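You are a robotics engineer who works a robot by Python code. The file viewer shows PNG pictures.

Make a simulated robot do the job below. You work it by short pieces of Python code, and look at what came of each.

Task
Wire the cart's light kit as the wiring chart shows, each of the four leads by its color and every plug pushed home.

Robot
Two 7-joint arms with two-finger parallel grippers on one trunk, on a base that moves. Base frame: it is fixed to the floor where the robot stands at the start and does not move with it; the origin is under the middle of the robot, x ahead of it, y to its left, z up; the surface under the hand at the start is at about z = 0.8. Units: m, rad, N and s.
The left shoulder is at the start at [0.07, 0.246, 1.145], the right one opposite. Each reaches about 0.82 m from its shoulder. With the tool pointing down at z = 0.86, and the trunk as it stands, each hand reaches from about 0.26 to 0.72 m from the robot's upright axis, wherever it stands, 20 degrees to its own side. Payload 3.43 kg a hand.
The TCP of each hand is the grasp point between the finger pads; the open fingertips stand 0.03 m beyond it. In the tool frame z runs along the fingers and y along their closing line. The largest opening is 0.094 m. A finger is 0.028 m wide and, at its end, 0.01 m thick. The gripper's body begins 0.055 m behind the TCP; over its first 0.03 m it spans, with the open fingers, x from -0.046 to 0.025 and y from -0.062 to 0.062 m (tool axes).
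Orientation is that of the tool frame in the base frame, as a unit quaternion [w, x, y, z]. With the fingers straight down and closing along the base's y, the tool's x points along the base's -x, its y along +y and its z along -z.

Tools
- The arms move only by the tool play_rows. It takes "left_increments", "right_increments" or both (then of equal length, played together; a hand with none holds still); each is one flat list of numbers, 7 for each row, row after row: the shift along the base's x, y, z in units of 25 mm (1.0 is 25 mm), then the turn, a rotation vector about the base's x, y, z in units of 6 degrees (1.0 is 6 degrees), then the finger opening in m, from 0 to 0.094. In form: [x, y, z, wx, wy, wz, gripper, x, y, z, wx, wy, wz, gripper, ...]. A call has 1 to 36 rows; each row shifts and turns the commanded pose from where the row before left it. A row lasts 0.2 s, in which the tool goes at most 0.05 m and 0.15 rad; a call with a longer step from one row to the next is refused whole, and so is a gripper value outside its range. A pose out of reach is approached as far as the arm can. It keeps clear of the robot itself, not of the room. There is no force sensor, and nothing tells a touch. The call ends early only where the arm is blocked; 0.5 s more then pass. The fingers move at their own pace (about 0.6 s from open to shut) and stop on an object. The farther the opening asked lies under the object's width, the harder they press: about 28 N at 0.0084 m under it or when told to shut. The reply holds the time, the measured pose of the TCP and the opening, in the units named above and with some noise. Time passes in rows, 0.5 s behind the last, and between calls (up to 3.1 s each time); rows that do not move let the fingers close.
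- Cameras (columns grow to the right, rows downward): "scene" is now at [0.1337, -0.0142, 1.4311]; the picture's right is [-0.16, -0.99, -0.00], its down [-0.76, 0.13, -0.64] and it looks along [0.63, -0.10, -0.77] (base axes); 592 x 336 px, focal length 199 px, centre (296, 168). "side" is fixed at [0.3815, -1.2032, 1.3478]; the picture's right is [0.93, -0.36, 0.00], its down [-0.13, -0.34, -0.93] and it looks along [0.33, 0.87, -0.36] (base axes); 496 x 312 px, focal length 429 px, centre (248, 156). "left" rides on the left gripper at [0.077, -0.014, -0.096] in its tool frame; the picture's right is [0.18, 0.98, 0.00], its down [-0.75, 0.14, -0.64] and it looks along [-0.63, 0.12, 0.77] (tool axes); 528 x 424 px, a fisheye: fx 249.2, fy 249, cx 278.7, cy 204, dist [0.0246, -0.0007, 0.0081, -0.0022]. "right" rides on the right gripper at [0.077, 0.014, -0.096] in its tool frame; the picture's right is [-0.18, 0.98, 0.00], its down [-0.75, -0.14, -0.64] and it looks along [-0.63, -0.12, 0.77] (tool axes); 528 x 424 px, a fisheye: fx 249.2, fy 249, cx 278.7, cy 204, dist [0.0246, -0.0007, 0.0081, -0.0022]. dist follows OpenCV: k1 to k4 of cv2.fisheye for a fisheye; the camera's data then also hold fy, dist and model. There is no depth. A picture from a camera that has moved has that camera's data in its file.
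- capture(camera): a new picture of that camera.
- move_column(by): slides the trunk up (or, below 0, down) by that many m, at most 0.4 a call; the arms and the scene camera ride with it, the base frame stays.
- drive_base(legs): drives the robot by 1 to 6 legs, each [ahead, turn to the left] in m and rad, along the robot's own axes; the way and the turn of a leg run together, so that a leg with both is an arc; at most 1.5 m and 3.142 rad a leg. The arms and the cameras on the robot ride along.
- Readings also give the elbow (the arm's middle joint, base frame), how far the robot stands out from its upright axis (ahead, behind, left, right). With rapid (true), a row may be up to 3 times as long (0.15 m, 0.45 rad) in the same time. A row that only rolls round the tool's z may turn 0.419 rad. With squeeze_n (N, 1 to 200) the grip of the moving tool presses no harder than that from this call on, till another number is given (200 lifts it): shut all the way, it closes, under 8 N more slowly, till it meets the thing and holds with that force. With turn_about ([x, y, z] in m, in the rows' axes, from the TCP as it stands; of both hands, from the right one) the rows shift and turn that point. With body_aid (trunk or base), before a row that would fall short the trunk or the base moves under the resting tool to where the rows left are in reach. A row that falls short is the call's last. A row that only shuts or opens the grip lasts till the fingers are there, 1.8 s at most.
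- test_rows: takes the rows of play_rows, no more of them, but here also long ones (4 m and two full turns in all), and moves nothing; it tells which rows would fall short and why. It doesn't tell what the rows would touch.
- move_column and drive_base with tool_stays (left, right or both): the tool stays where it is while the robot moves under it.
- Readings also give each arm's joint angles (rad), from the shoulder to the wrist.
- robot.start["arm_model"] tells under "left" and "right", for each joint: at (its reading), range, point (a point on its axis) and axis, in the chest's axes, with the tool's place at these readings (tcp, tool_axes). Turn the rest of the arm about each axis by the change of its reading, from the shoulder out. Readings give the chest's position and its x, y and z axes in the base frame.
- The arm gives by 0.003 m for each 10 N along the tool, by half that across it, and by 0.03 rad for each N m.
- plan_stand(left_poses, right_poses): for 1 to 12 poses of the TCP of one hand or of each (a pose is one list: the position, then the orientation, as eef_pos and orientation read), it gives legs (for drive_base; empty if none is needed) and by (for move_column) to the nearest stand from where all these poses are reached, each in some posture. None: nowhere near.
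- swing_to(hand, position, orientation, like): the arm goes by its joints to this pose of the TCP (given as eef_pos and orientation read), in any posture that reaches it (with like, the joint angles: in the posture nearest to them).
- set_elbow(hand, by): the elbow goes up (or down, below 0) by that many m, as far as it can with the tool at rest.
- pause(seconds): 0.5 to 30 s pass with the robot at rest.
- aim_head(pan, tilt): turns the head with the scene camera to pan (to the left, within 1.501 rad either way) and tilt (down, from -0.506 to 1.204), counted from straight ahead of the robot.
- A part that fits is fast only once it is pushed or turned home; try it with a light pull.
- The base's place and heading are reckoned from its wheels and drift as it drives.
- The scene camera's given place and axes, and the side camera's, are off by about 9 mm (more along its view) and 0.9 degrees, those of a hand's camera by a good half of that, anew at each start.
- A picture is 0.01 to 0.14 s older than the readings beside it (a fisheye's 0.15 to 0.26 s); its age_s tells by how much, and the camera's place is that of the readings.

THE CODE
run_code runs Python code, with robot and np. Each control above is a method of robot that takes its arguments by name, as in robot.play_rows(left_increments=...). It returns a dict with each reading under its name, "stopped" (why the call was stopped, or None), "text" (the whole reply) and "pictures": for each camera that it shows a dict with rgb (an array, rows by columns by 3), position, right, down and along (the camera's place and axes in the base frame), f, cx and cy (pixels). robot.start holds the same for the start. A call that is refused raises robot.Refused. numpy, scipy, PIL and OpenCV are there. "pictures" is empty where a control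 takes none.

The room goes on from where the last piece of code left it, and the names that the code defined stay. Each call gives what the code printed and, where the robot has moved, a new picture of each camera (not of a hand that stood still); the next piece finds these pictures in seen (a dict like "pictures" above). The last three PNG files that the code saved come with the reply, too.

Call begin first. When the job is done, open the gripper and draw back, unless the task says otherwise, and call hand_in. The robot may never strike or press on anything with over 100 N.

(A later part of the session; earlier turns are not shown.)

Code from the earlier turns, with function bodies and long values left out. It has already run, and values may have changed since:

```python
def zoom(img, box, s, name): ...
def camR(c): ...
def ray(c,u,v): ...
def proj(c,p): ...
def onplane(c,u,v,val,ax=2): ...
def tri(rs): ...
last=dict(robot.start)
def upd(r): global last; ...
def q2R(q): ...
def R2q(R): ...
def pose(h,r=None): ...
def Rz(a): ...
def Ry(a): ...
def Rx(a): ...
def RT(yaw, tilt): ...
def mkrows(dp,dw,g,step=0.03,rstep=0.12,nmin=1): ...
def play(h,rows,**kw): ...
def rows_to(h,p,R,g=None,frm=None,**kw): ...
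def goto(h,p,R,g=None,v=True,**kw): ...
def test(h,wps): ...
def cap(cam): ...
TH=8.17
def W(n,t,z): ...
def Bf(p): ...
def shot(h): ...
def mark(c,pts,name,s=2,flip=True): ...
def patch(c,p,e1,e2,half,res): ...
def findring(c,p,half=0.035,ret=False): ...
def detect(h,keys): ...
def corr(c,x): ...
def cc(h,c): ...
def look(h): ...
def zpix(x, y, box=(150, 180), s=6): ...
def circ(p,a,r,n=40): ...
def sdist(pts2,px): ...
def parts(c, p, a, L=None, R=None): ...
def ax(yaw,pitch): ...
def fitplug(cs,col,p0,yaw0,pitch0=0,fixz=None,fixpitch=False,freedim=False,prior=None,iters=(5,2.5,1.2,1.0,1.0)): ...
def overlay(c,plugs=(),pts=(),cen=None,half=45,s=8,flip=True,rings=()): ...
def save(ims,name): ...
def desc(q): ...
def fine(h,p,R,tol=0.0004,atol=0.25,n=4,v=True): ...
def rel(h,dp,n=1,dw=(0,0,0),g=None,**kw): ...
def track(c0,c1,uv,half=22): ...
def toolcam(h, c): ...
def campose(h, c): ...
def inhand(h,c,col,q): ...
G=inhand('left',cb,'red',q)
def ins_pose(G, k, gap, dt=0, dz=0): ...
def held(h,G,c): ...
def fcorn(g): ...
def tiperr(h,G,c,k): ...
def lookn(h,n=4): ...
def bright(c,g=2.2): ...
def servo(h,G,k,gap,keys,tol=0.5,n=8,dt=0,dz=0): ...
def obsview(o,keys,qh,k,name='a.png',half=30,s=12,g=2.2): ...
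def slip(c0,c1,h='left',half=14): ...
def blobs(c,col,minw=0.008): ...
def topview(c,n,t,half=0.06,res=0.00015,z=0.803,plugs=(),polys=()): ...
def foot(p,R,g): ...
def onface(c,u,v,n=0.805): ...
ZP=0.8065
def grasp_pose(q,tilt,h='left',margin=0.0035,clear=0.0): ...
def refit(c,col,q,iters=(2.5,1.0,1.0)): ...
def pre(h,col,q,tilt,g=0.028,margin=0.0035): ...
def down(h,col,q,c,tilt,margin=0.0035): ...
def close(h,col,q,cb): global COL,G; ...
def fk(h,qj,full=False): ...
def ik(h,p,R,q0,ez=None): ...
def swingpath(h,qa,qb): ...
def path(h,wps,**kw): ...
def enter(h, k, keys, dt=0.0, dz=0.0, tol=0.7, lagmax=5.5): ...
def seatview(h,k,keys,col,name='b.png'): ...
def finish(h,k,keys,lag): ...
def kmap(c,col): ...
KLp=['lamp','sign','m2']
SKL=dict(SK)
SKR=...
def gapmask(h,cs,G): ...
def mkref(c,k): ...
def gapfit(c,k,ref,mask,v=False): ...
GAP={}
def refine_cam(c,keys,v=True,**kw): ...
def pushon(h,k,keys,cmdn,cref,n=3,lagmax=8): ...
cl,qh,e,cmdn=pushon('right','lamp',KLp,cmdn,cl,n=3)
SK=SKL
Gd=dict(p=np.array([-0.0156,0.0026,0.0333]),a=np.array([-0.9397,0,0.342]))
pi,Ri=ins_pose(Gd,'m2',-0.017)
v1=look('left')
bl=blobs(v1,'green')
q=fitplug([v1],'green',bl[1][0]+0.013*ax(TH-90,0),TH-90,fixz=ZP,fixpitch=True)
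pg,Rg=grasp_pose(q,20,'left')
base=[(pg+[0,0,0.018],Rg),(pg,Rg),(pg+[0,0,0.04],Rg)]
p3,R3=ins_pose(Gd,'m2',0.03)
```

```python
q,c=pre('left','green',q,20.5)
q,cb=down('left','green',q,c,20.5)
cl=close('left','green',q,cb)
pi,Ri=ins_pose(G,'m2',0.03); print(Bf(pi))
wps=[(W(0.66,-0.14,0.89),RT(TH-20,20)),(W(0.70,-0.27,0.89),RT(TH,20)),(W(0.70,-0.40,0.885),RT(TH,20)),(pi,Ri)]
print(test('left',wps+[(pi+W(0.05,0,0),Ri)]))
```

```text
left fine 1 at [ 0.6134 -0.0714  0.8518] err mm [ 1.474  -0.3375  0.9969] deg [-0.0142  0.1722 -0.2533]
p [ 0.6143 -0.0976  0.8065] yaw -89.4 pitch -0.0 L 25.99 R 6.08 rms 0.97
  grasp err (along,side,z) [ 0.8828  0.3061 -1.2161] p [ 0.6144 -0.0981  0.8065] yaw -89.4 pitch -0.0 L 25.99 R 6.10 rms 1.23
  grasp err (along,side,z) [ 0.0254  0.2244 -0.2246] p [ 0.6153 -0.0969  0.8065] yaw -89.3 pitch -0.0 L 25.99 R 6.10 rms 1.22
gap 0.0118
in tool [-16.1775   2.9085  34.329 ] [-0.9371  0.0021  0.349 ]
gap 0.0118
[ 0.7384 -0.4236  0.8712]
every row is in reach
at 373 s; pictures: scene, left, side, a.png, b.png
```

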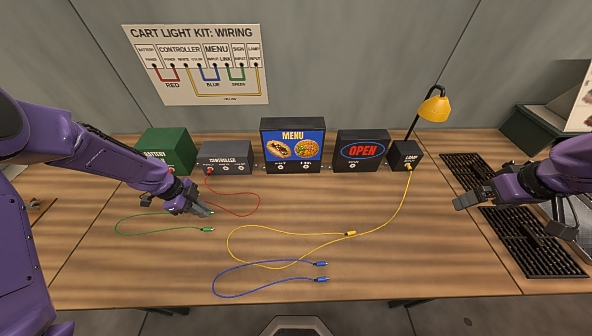

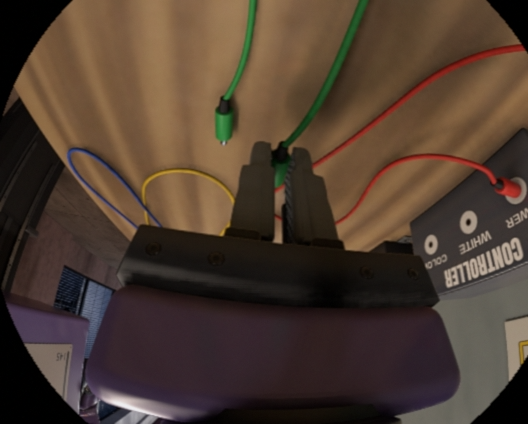

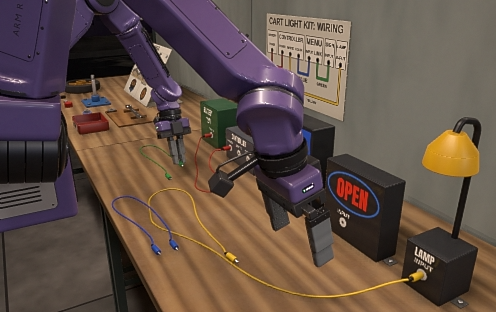

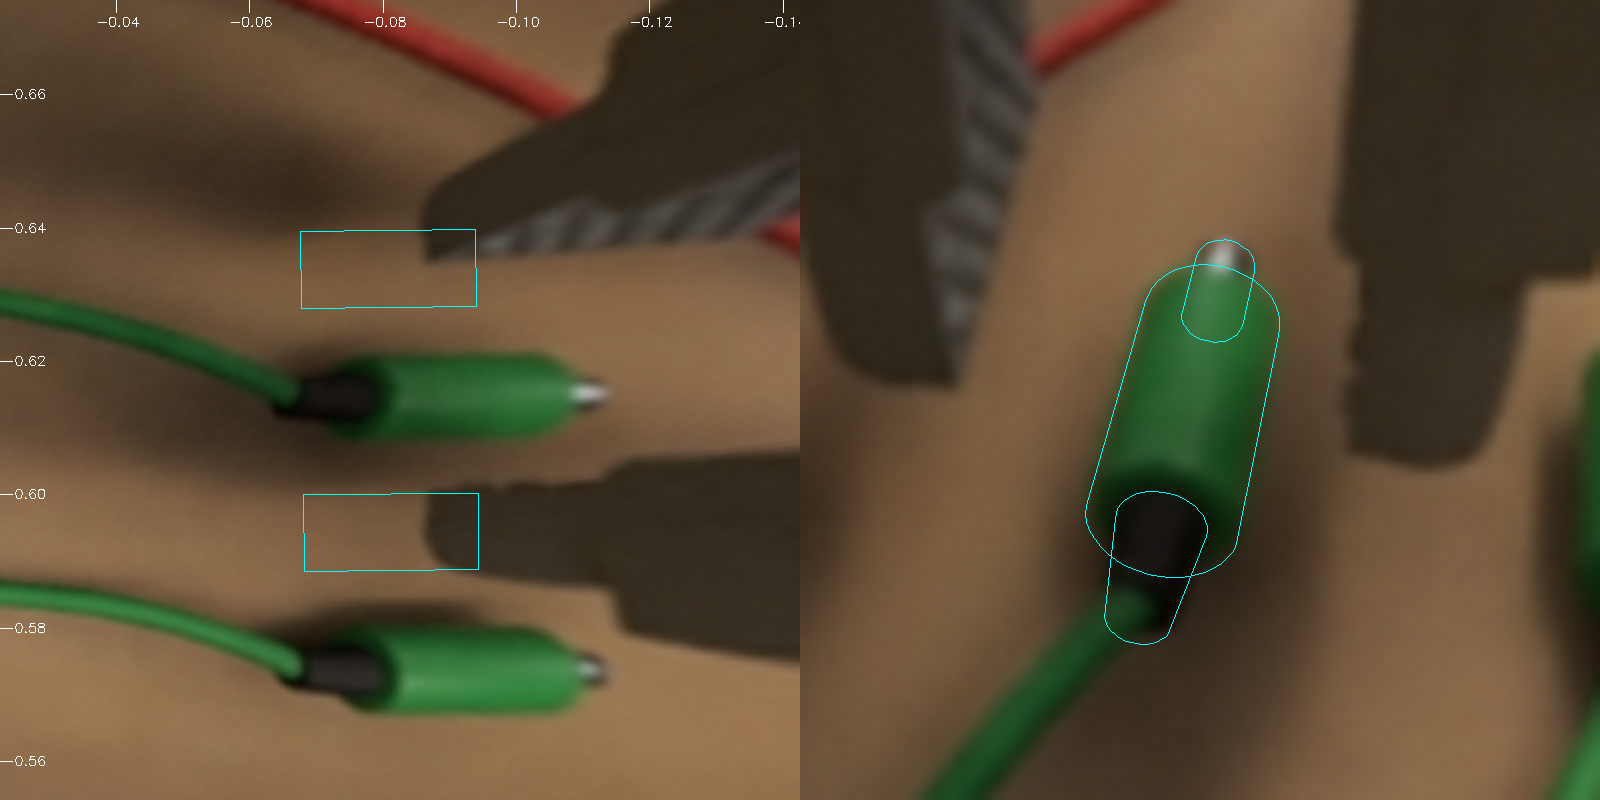

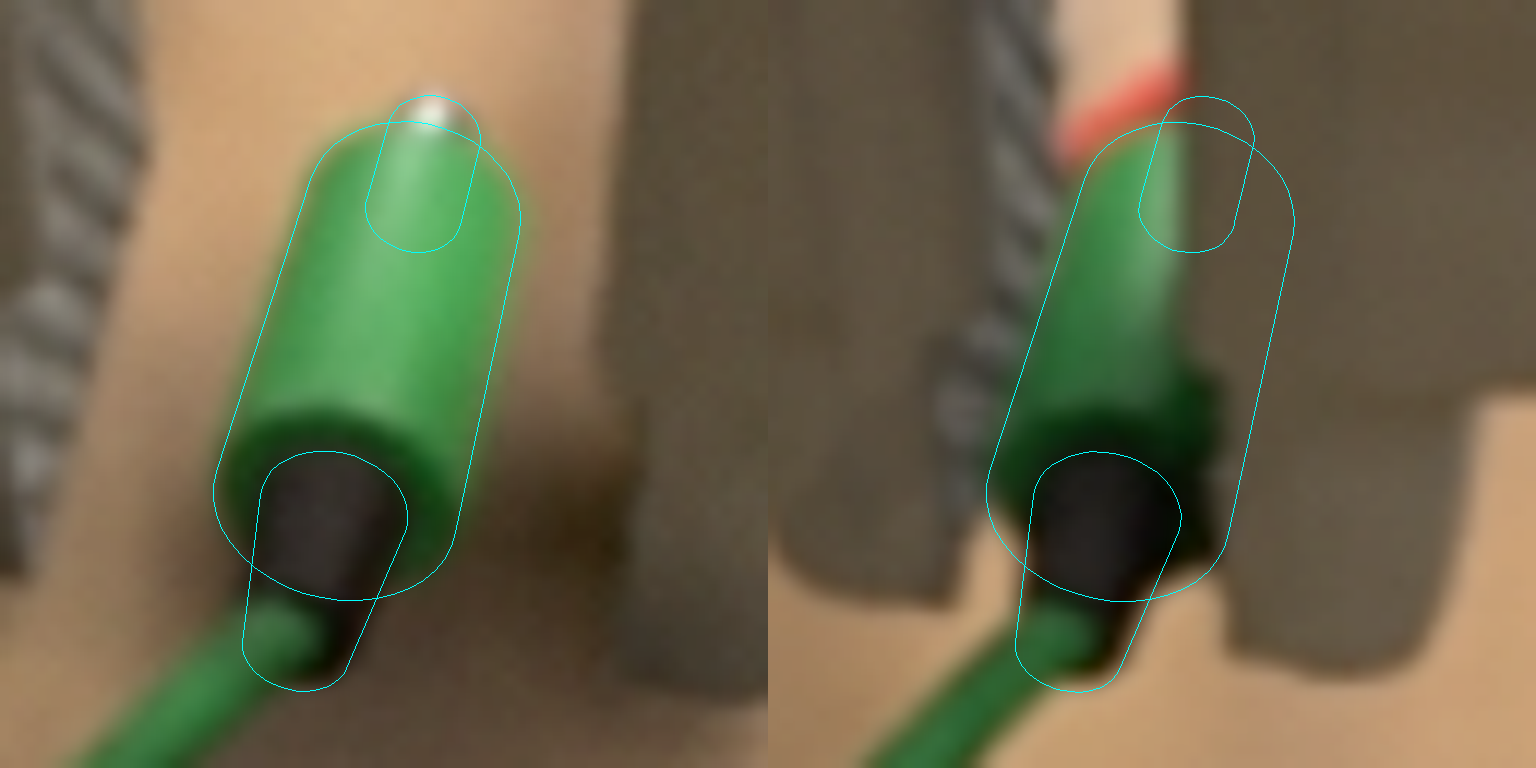

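```python
G['p']=np.array([-0.0159,0.0026,0.0338])
r=path('left',wps,step=0.02,rstep=0.08); print(r['left_joint angles'],r['left_finger_gap'])
fine('left',pi,Ri,tol=0.002,atol=0.4,n=2)
KM=['m1','m2','sign','c3']
cl,qh,e=servo('left',G,'m2',0.005,KM,tol=0.8,n=3)
cl=refine_cam(lookn('left',3),KM); e,qh=tiperr('left',G,cl,'m2')
cen=proj(cl,qh['p']-qh['a']*0.005)
save([overlay(bright(cl,2.0),[],cen=cen,half=35,s=11),overlay(bright(cl,2.0),[qh],rings=[SK['m2']],cen=cen,half=35,s=11)],'b.png')
print(test('left',[(pose('left')[0]+W(0.024,0,0),Ri)]))
```

```text
[1.84, -0.077, 0.866, 1.197, -1.094, -1.058, 1.548] 0.0118
left fine 1 at [ 0.7378 -0.4255  0.872 ] err mm [-0.5347 -1.8709  0.7752] deg [0.1925 0.2305 0.3732]
  tip - socket (n,t,z) mm [-32.9483  -2.2683   0.526 ] yaw 0.3 pitch -0.1
  tip - socket (n,t,z) mm [-4.5788 -0.8158 -0.0736] yaw 0.2 pitch -0.1
  tip - socket (n,t,z) mm [-4.6359 -0.7314 -0.0327] yaw 0.2 pitch -0.1
  cam fix ['m1', 'sign', 'c3'] [-1.2609 -1.3067  0.2191] [-0.0038  0.0391  0.1564] res px [-0.05  0.03 -0.   -0.04  0.07  0.01]
  tip - socket (n,t,z) mm [-4.6454 -0.734  -0.0209] yaw 0.2 pitch -0.1
every row is in reach
at 387 s; pictures: scene, left, side, b.png
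```

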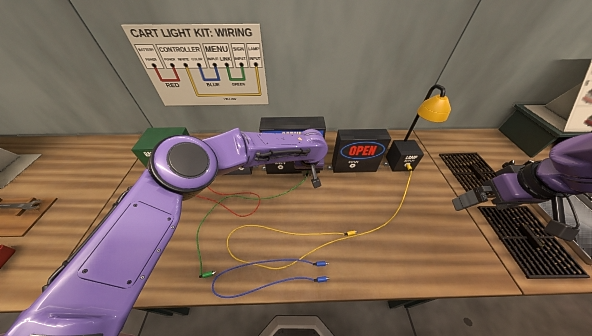

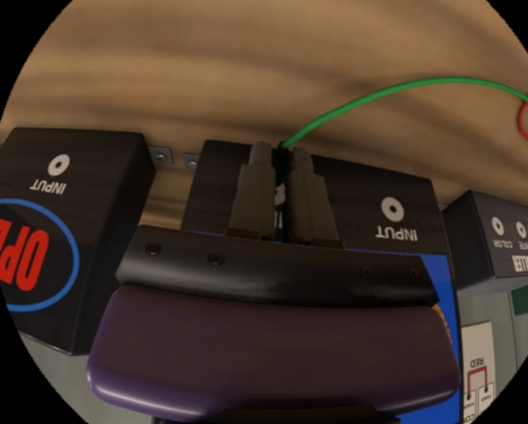

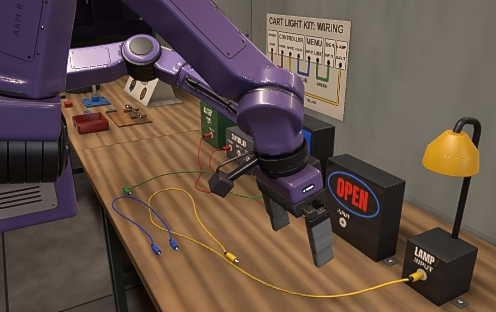

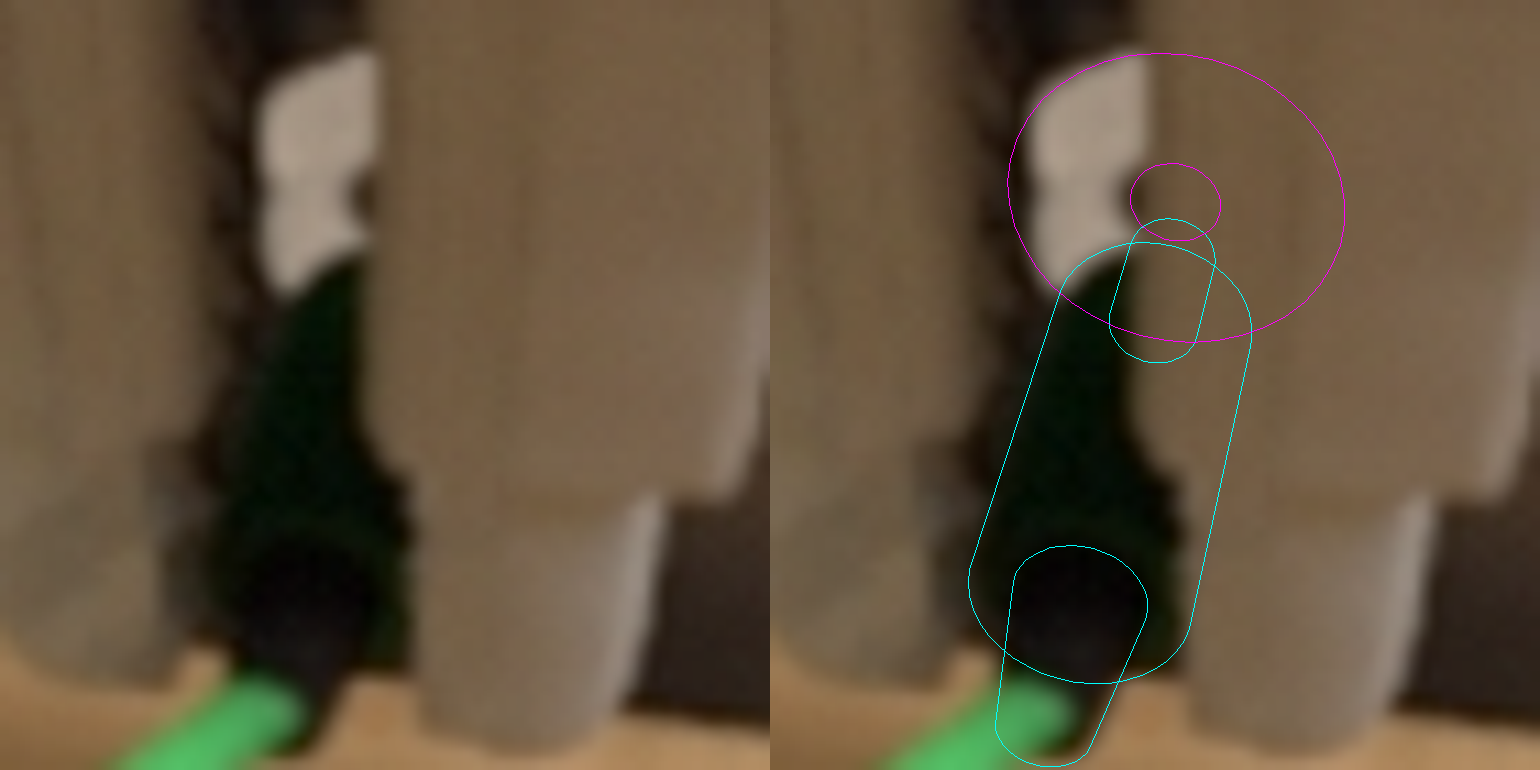

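```python
cl,qh,e,cmdn=enter('left','m2',KM,0.5,0.3,lagmax=6.5)
save([overlay(bright(cl,2.2),[qh],rings=[SK['m2']],half=32,s=12)],'b.png')
```

```text
tip - socket (n,t,z) mm [-4.6483 -0.7407 -0.0223] yaw 0.2 pitch -0.1
  tip - socket (n,t,z) mm [-2.4312  1.0083 -0.2102] yaw 0.2 pitch -0.2
  tip - socket (n,t,z) mm [-2.4377  1.0051 -0.2168] yaw 0.2 pitch -0.2
  tip - socket (n,t,z) mm [-2.1615  0.2246  0.182 ] yaw 0.2 pitch -0.2
cmd -0.2 slip [ 0.61 -0.09]   tip - socket (n,t,z) mm [-0.3919  0.5089  0.5093] yaw 0.1 pitch -0.2
cmd 1.8 slip [ 0.52 -0.01]   tip - socket (n,t,z) mm [0.7814 0.6139 0.4685] yaw -0.0 pitch -0.3
cmd 3.8 slip [0.41 0.02]   tip - socket (n,t,z) mm [1.8576 0.576  0.4679] yaw 0.0 pitch -0.4
cmd 5.8 slip [ 0.87 -0.13]   tip - socket (n,t,z) mm [3.2312 0.5627 0.4769] yaw 0.0 pitch -0.6
cmd 7.8 slip [ 0.59 -0.07]   tip - socket (n,t,z) mm [3.8298 0.5272 0.5017] yaw 0.0 pitch -0.6
cmd 9.8 slip [0.64 0.07]   tip - socket (n,t,z) mm [4.4689 0.486  0.4594] yaw 0.0 pitch -0.7
cmd 11.8 slip [ 0.92 -0.2 ]   tip - socket (n,t,z) mm [7.8647 0.5398 0.4524] yaw 0.0 pitch -0.6
cmd 13.8 slip [ 0.82 -0.24]   tip - socket (n,t,z) mm [8.8835 0.5058 0.4011] yaw 0.0 pitch -0.7
cmd 15.8 slip [ 0.78 -0.3 ]   tip - socket (n,t,z) mm [8.9062 0.4148 0.3603] yaw 0.0 pitch -1.0
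at 402 s; pictures: scene, left, side, b.png
```

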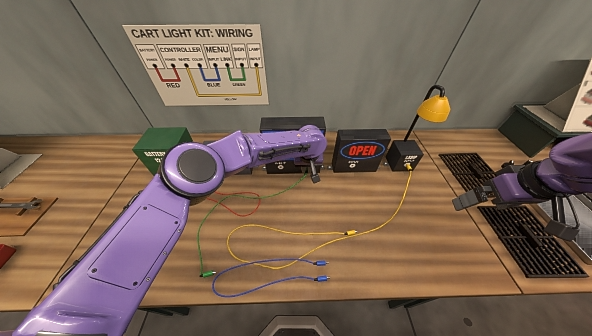

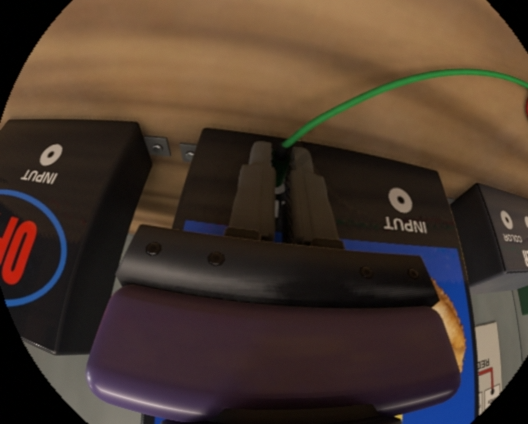

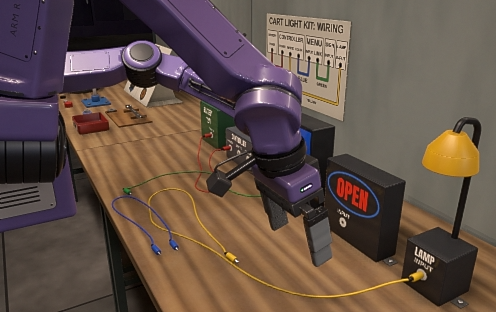

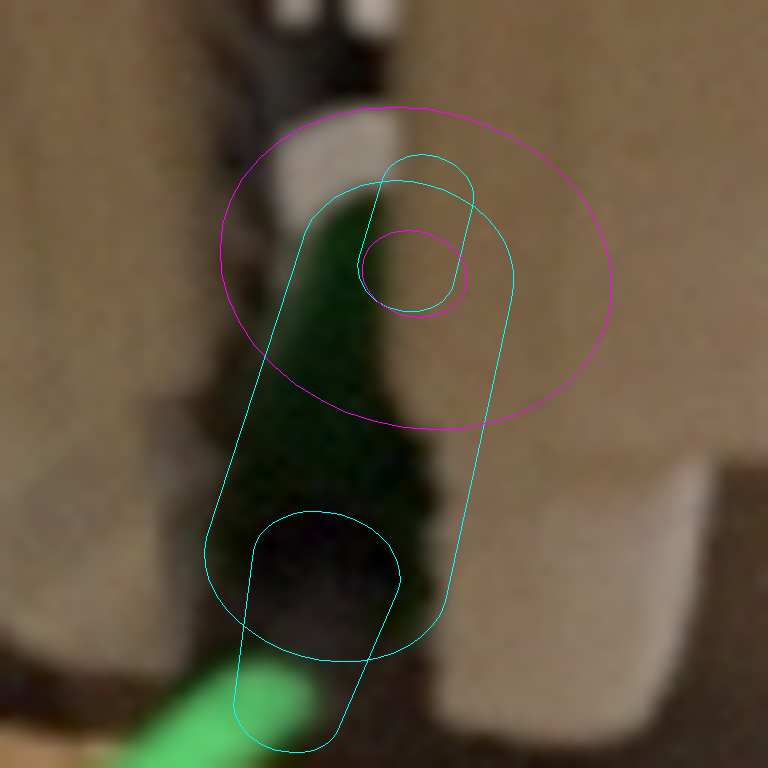

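```python
c=finish('left','m2',KM,cmdn-8.9)
rel('left',W(-0.07,0,0.04),n=4)
sc_=cap('scene'); print(Bf(onplane(sc_,207,274,ZP)))
print(test('left',[(W(0.55,-0.2,0.95),RT(TH-40,15)),(W(0.43,-0.14,0.88),RT(TH-80,10)),(W(0.43,-0.14,0.833),RT(TH-80,10))]))
```

```text
gap 0.0116
  tip - socket (n,t,z) mm [ 6.0145  0.1077 -2.4227] yaw 0.2 pitch -0.3
0.003 [-0.11 -0.13]  tip - socket (n,t,z) mm [ 6.0232  0.1511 -2.4101] yaw 0.1 pitch -0.3
0.003 [0.06 0.08]  tip - socket (n,t,z) mm [ 6.0328  0.1967 -2.4457] yaw 0.1 pitch -0.8
-0.006 [0.15 0.03]  tip - socket (n,t,z) mm [ 6.0577  0.2455 -2.4331] yaw 0.2 pitch -0.3
-0.0015 [-0.27  0.5 ]  tip - socket (n,t,z) mm [ 6.0444  0.233  -2.4028] yaw 0.1 pitch 0.0
0.0015 [0.18 0.23]  tip - socket (n,t,z) mm [ 6.0279  0.2524 -2.401 ] yaw 0.2 pitch -0.1
0.002 [ 0.06 -0.12]  tip - socket (n,t,z) mm [ 6.0306  0.3061 -2.4303] yaw 0.1 pitch -0.5
-0.002 [0.35 0.08]  tip - socket (n,t,z) mm [ 6.0523  0.2697 -2.4164] yaw 0.1 pitch -0.0
  cam fix ['m1', 'sign', 'c3'] [-1.0366 -1.4752 -0.0959] [0.0255 0.014  0.0398] res px [-0.05  0.02 -0.   -0.02  0.06 -0.01]
[ 0.4345 -0.1231  0.8065]
left hand would fall short: row 2, 3 (row 2: joint 4 at its end (1 is at the shoulder); short by 0.072 m and 0.332 rad; the last pose is in reach with the trunk moved by 0.05 m; with body_aid the robot looks for a place from which the rows are in reach)
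at 419 s; pictures: scene, left, side, b.png
```

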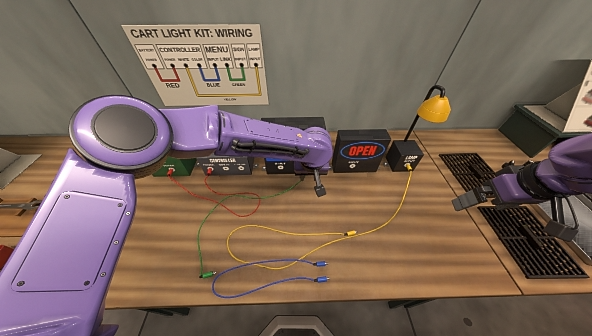

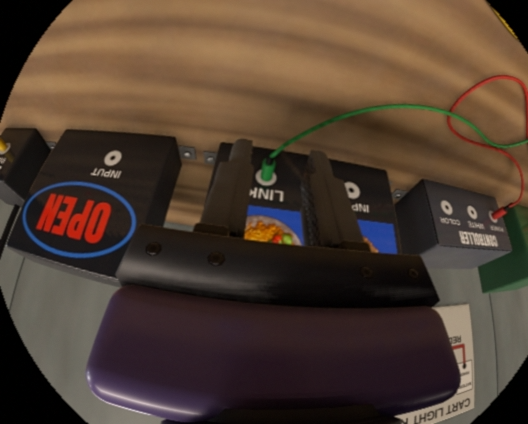

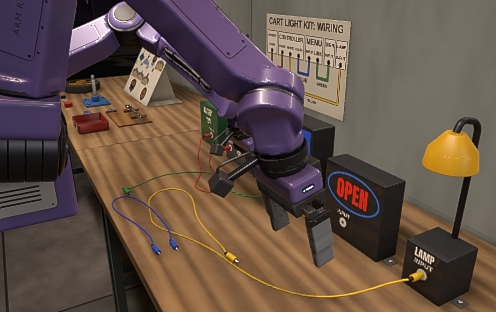

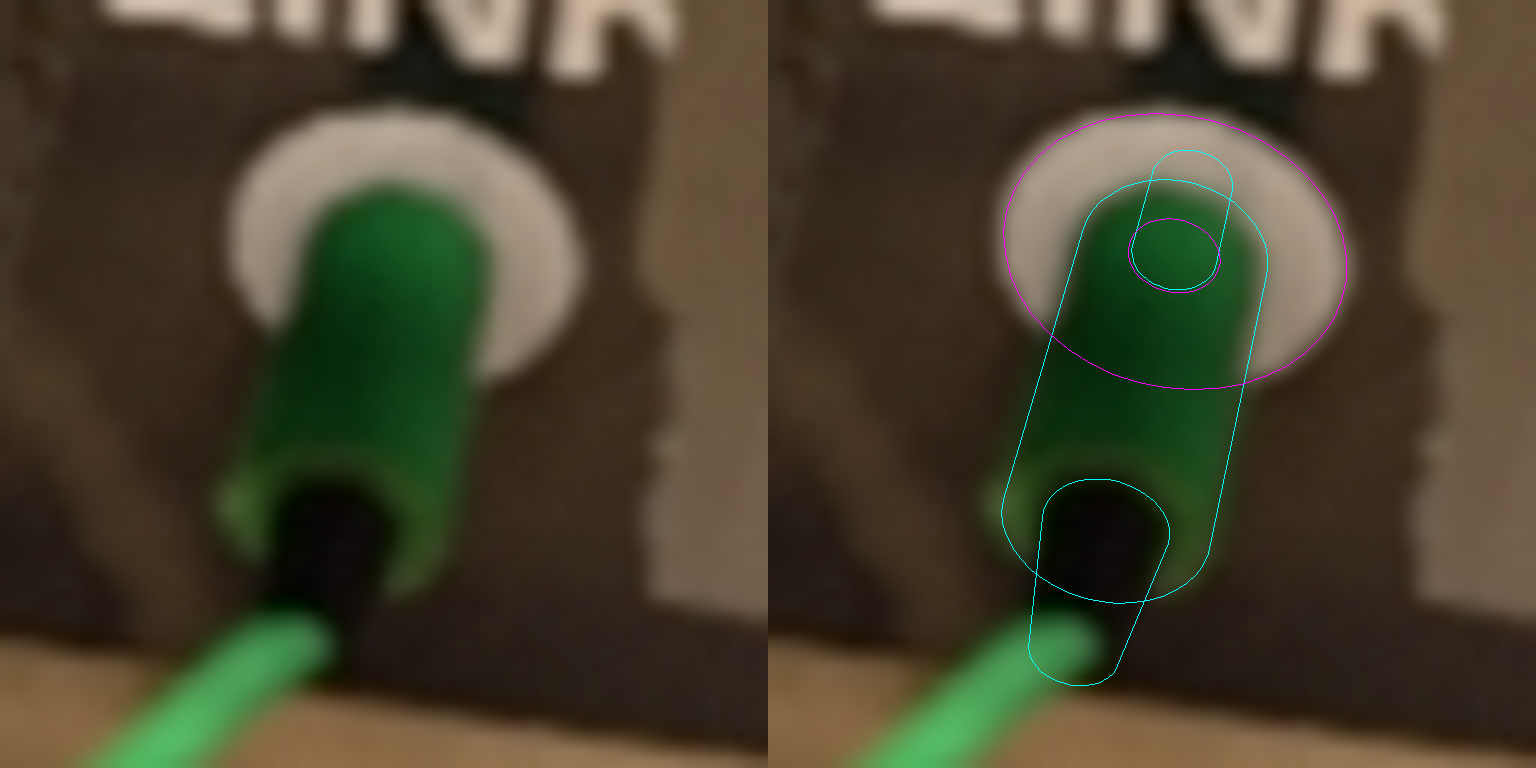

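```python
r=upd(robot.move_column(by=0.10)); print(r['stopped'],r['chest position'],r['left_eef_pos'],r['trunk travel left (down, up)'])
wps=[(W(0.55,-0.2,0.97),RT(TH-40,15)),(W(0.44,-0.13,0.875),RT(TH-80,5))]
print(test('left',wps+[(W(0.43,-0.14,0.833),RT(TH-80,5))]))
r=path('left',wps); print(r['left_joint angles'])
v1=look('left'); bl=blobs(v1,'green')
```

```text
None [0.1934, -0.344, 1.2444] [0.7473, -0.3193, 1.033] [-0.825, 0.015]
every row is in reach
[2.114, 1.07, 0.271, 2.409, -1.824, -0.894, 0.218]
  blob green [ 0.4392 -0.1247  0.8065] dir -77.3 145
at 425 s; pictures: scene, right, left, side
```

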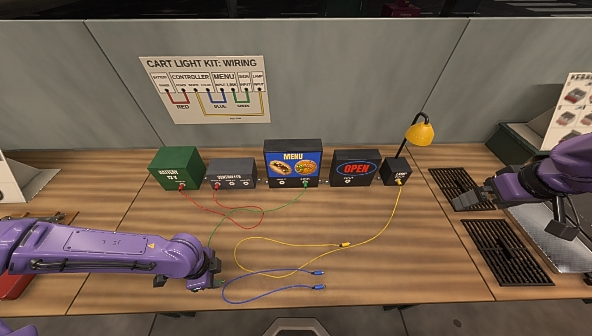

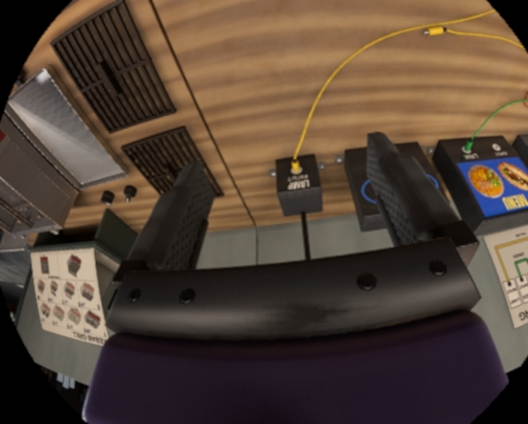

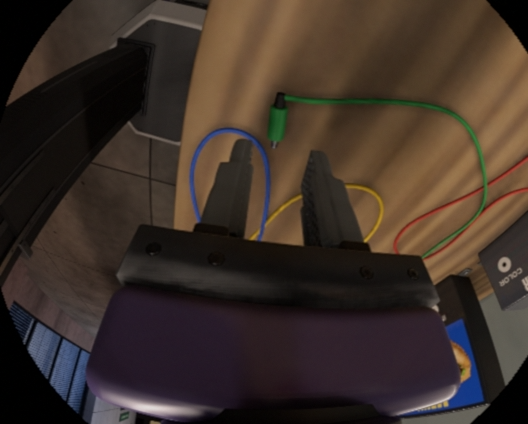

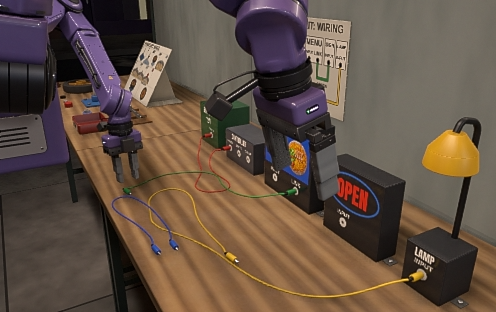

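```python
q=fitplug([v1],'green',bl[0][0]+0.013*ax(TH-78,0),TH-78,fixz=ZP,fixpitch=True); print(desc(q))
q,c=pre('left','green',q,5,g=0.024,margin=0.002)
```

```text
p [ 0.4417 -0.1356  0.8065] yaw -76.7 pitch -0.0 L 25.99 R 6.08 rms 0.88
left fine 1 at [ 0.4339 -0.1178  0.8483] err mm [-1.0634  0.399  -0.606 ] deg [0.018  0.1472 0.4655]
p [ 0.4424 -0.1358  0.8065] yaw -77.2 pitch -0.0 L 25.99 R 6.10 rms 0.81
at 428 s; pictures: scene, left, side, a.png
```

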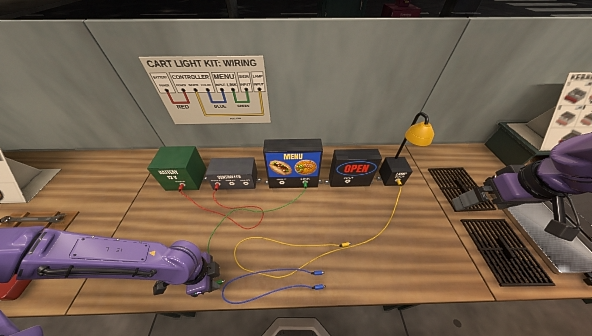

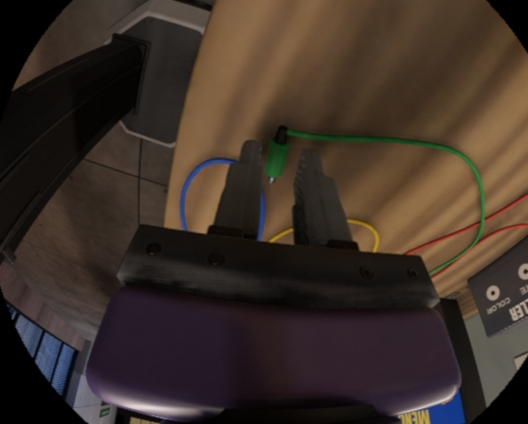

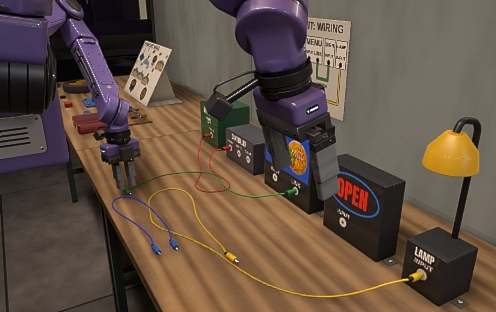

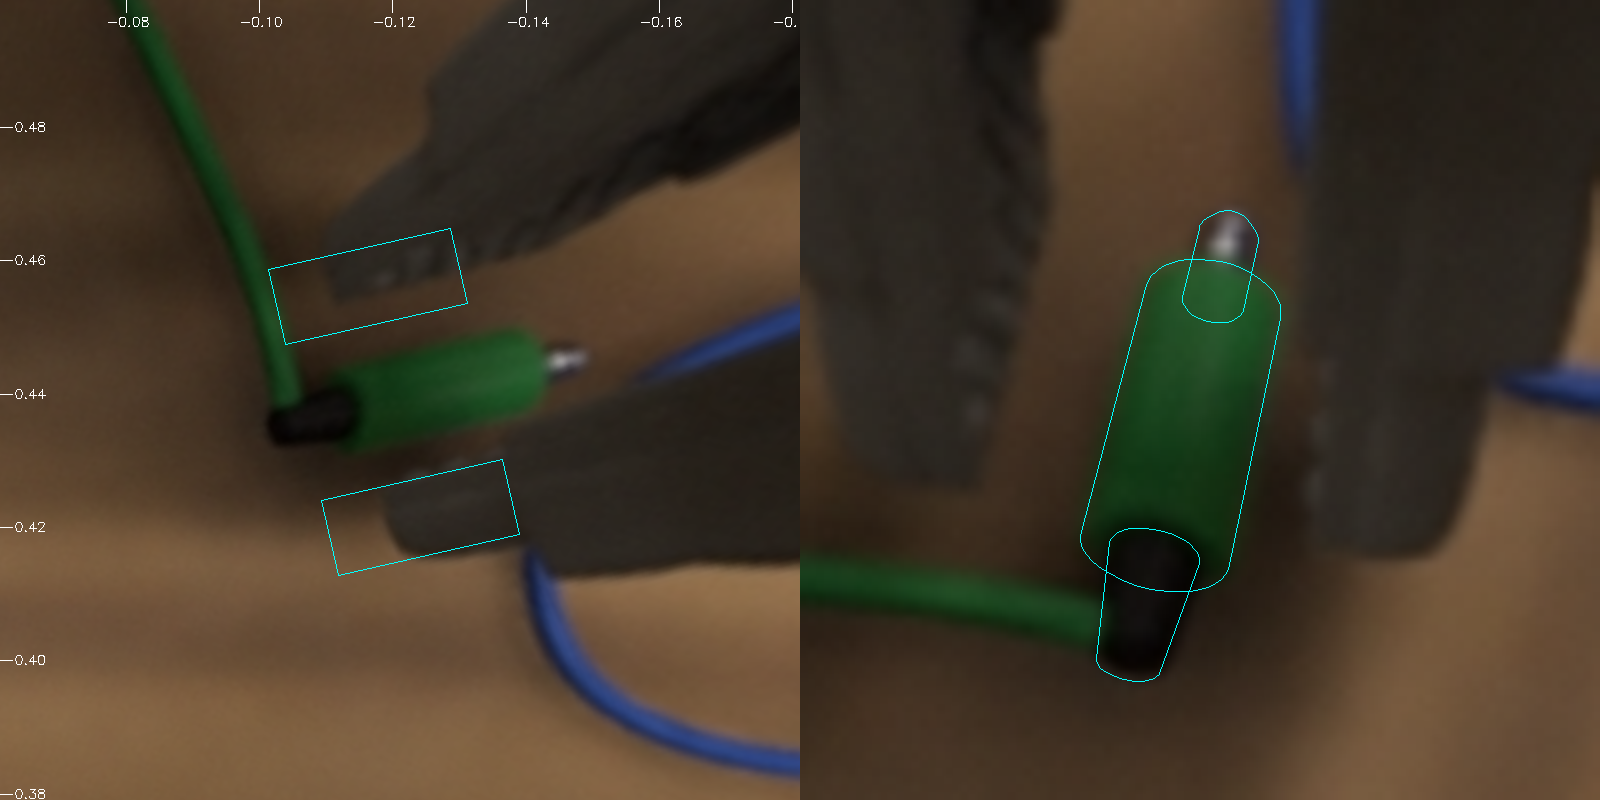

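```python
pg,Rg=grasp_pose(q,5,'left',margin=0.001,clear=0.002)
pc,Rc=campose('left',c); rel('left',np.r_[(pg-pc)[:2],0]); rel('left',[0,0,(pg-pc)[2]],n=4)
cb=look('left'); print(Bf(campose('left',cb)[0]-pg)*1000); q=refit(cb,'green',q,iters=(1.5,1))
cl=close('left','green',q,cb)
wps=[(W(0.52,-0.15,0.88),RT(TH-70,5)),(W(0.60,-0.30,0.88),RT(TH-75,10)),(W(0.645,-0.50,0.87),RT(TH-60,10))]
print(test('left',wps+[(W(0.645,-0.50,0.834),RT(TH-60,5))]))
```

```text
[-0.6064 -1.6961  0.797 ]
gap 0.0116
in tool [-14.3894   2.6179  28.5473] [-0.9962 -0.0145  0.0864]
gap 0.0116
every row is in reach
at 435 s; pictures: scene, left, side, b.png
```

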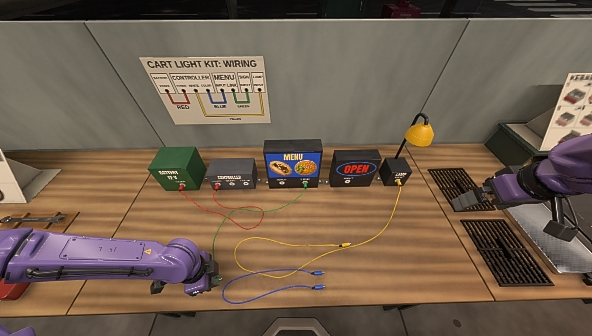

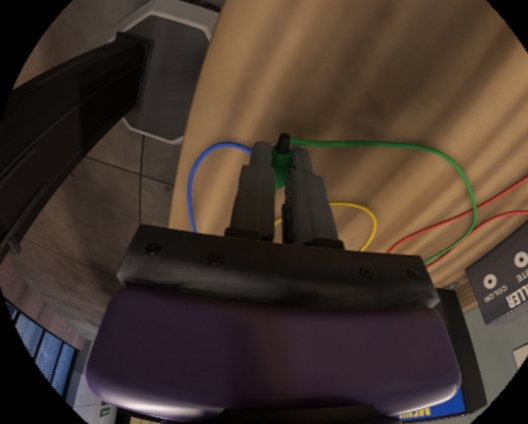

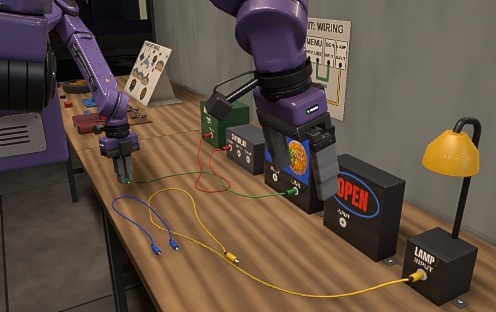

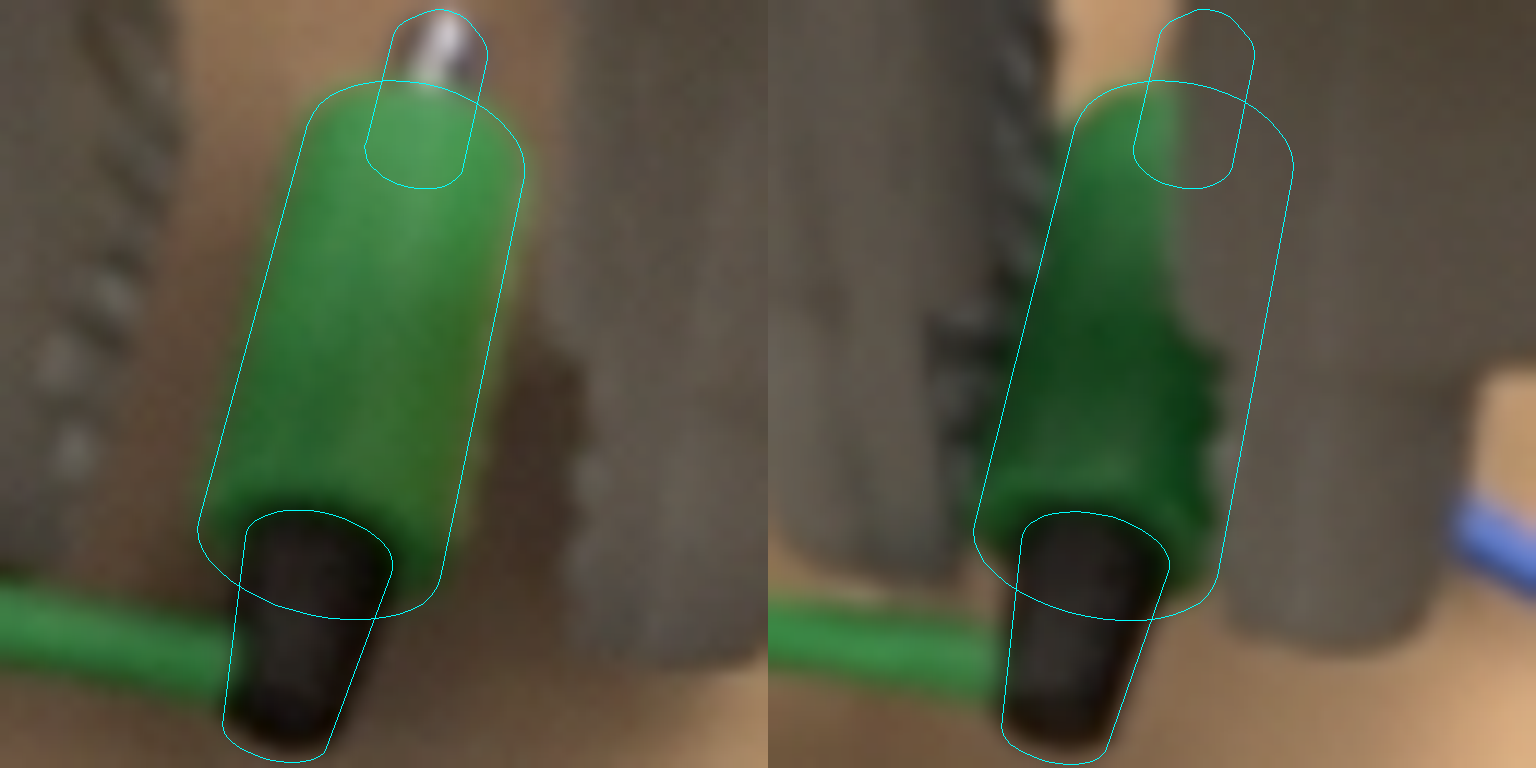

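```python
wps=[(W(0.52,-0.15,0.885),RT(TH-60,5)),(W(0.60,-0.30,0.885),RT(TH-45,8)),(W(0.645,-0.49,0.87),RT(TH-25,5))]
tx=test('left',wps+[(W(0.645,-0.49,0.834),RT(TH-25,5))]); print(tx)
if tx.startswith('every'):
    r=path('left',wps,step=0.02,rstep=0.08); print(r['left_joint angles'],r['left_finger_gap'])
    goto('left',W(0.645,-0.49,0.8345),RT(TH-25,5),step=0.005)
    rel('left',[0,0,0],n=3,g=0.034)
    rel('left',[0,0,0.035],n=3)
    v1=look('left'); bl=blobs(v1,'green')
```

```text
every row is in reach
[1.56, -0.239, 0.913, 1.005, -0.956, -1.129, 1.079] 0.0116
left at [ 0.7094 -0.3952  0.8342] err mm [ 1.312  -1.8345 -0.3   ] deg [ 0.2811 -0.0257 -0.1968] gap 0.0116
  blob green [ 0.6516 -0.4919  0.8065] dir -24.7 142
at 445 s; pictures: scene, left, side
```

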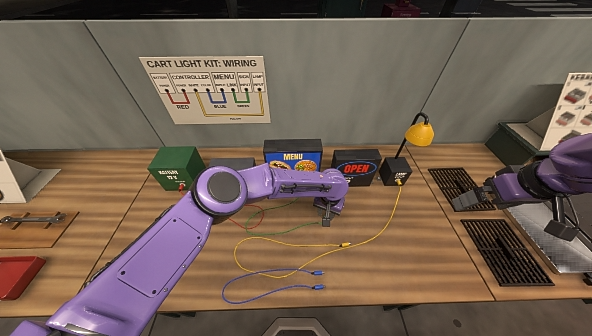

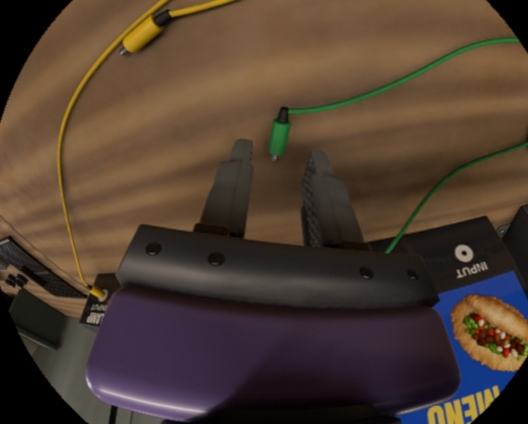

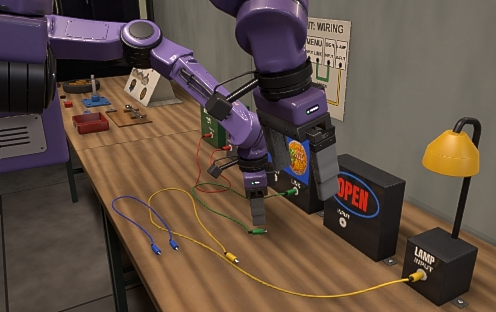

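```python
qg=fitplug([v1],'green',bl[0][0]+0.013*ax(TH-25,0),TH-25,fixz=ZP,fixpitch=True); print(desc(qg))
path('left',[(W(0.62,-0.42,0.97),RT(TH-25,10)),(W(0.58,0.05,1.12),RT(TH-15,15))])
r=upd(robot.move_column(by=-0.10)); print(r['stopped'],r['chest position'],r['left_eef_pos'],r['right_eef_pos'])
SK=SKR
pg,Rg=grasp_pose(qg,20.5,'right')
p3,R3=ins_pose(dict(p=np.array([-0.0155,0,0.0345]),a=np.array([-0.937,0,0.35])),'sign',0.03)
print(test('right',[(pg+[0,0,0.06],Rg),(pg,Rg),(pg+[0,0,0.04],Rg),(p3,R3),(p3+W(0.05,0,0),R3)]))
goto('right',pg+[0,0,0.06],Rg,g=0.028)
q,c=pre('right','green',qg,20.5)
```

```text
p [ 0.662  -0.4969  0.8065] yaw -24.9 pitch -0.0 L 25.99 R 6.08 rms 0.98
None [0.1914, -0.3442, 1.1464] [0.564, 0.1339, 1.0204] [0.6329, -0.7381, 1.0311]
right hand would fall short: row 1 (row 1: the arm would meet the robot's body; short by 0.153 m and 0.192 rad; another posture of the arm reaches the last pose; with body_aid the robot looks for a place from which the rows are in reach)
right at [ 0.6752 -0.5264  0.9471] err mm [ -24.7711 -136.4531   54.2969] deg [0.1893 2.0399 9.5999] gap 0.0285
right fine 1 at [ 0.6374 -0.4853  0.8493] err mm [-0.0495  0.1555 -1.5031] deg [-0.3229 -0.3212 -0.5077]
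p [ 0.6594 -0.4989  0.8065] yaw -25.9 pitch -0.0 L 25.99 R 6.10 rms 1.93
at 460 s; pictures: scene, right, left, side, a.png
```

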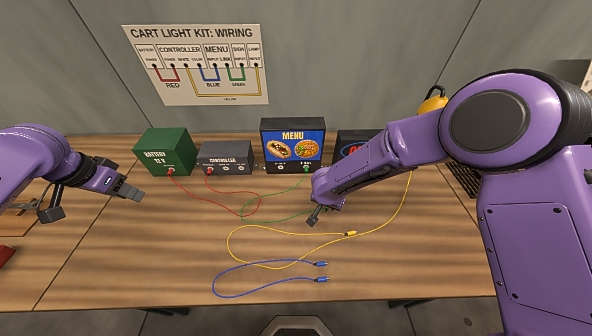

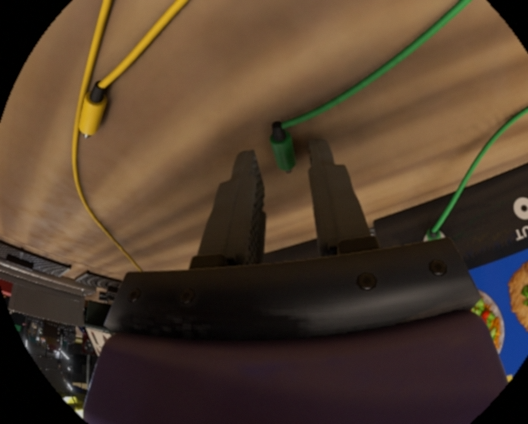

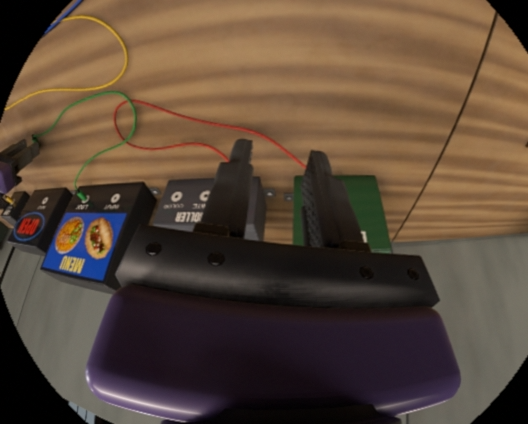

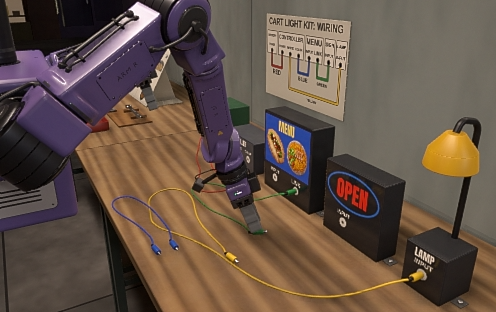

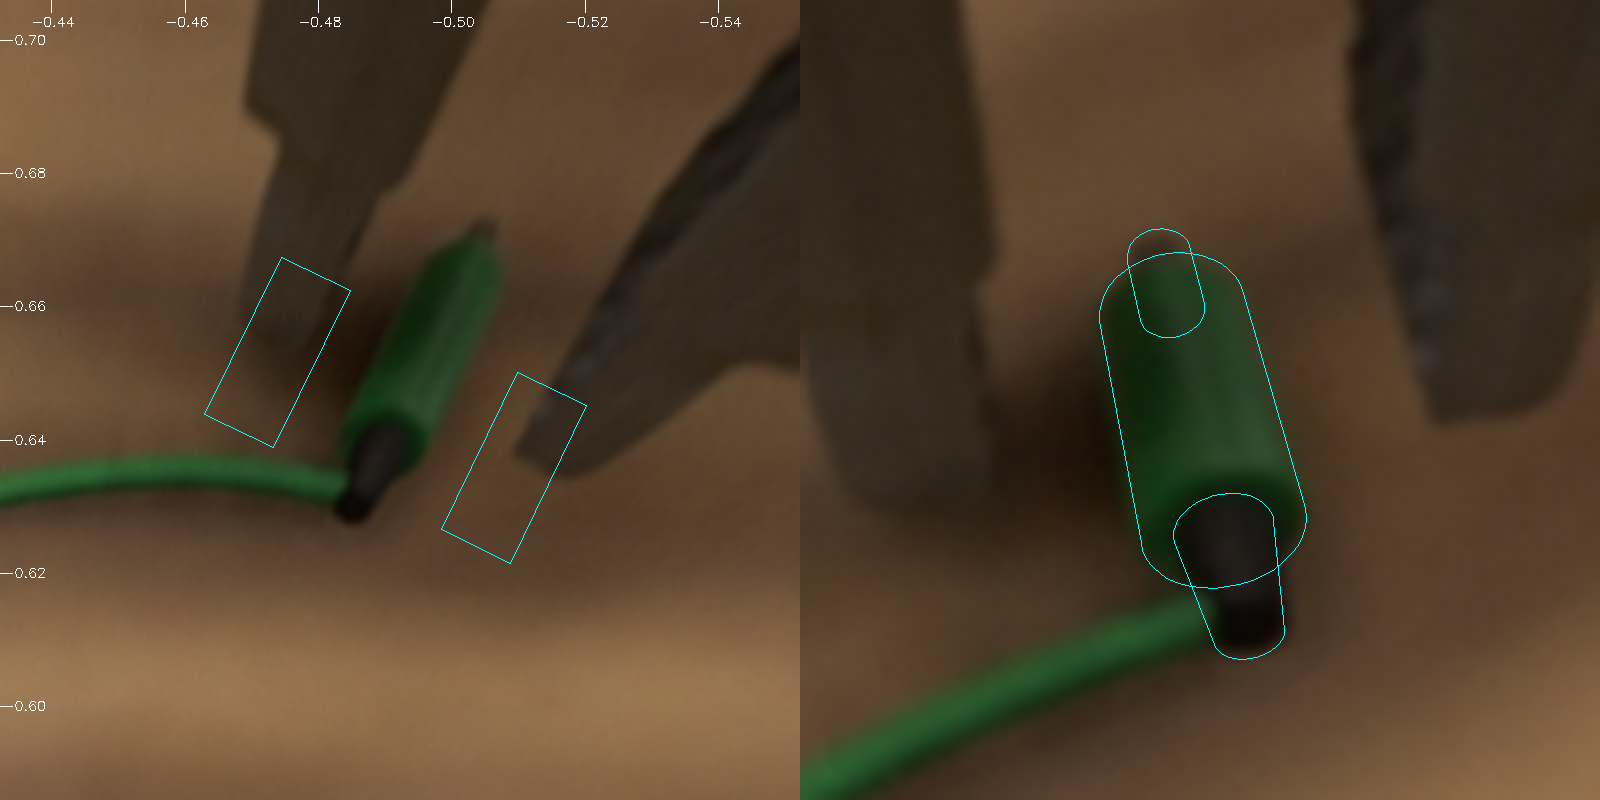

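```python
print(last['right_joint angles'])
pg,Rg=grasp_pose(q,20.5,'right')
tx=test('right',[(pg,Rg),(pg+[0,0,0.04],Rg),(W(0.69,-0.60,0.875),R3),(p3,R3),(p3+W(0.05,0,0),R3)]); print(tx)
if tx.startswith('every'):
    q,cb=down('right','green',q,c,20.5)
    cl=close('right','green',q,cb)
```

```text
[2.262, -0.089, 0.442, 1.861, -1.176, -0.623, 2.107]
every row is in reach
  grasp err (along,side,z) [-0.3962  0.41   -1.1895] p [ 0.6589 -0.4965  0.8065] yaw -25.9 pitch -0.0 L 25.99 R 6.09 rms 2.34
  grasp err (along,side,z) [ 1.3487  0.1543 -1.1017] p [ 0.6596 -0.498   0.8065] yaw -26.3 pitch -0.0 L 26.00 R 6.10 rms 2.32
  grasp err (along,side,z) [-0.2092 -0.4313  0.3391] p [ 0.6588 -0.4975  0.8065] yaw -26.0 pitch -0.0 L 25.99 R 6.11 rms 2.40
gap 0.0118
in tool [-16.0999  -0.6553  33.7474] [-0.9365 -0.0052  0.3506]
gap 0.0117
at 469 s; pictures: scene, right, side, b.png
```

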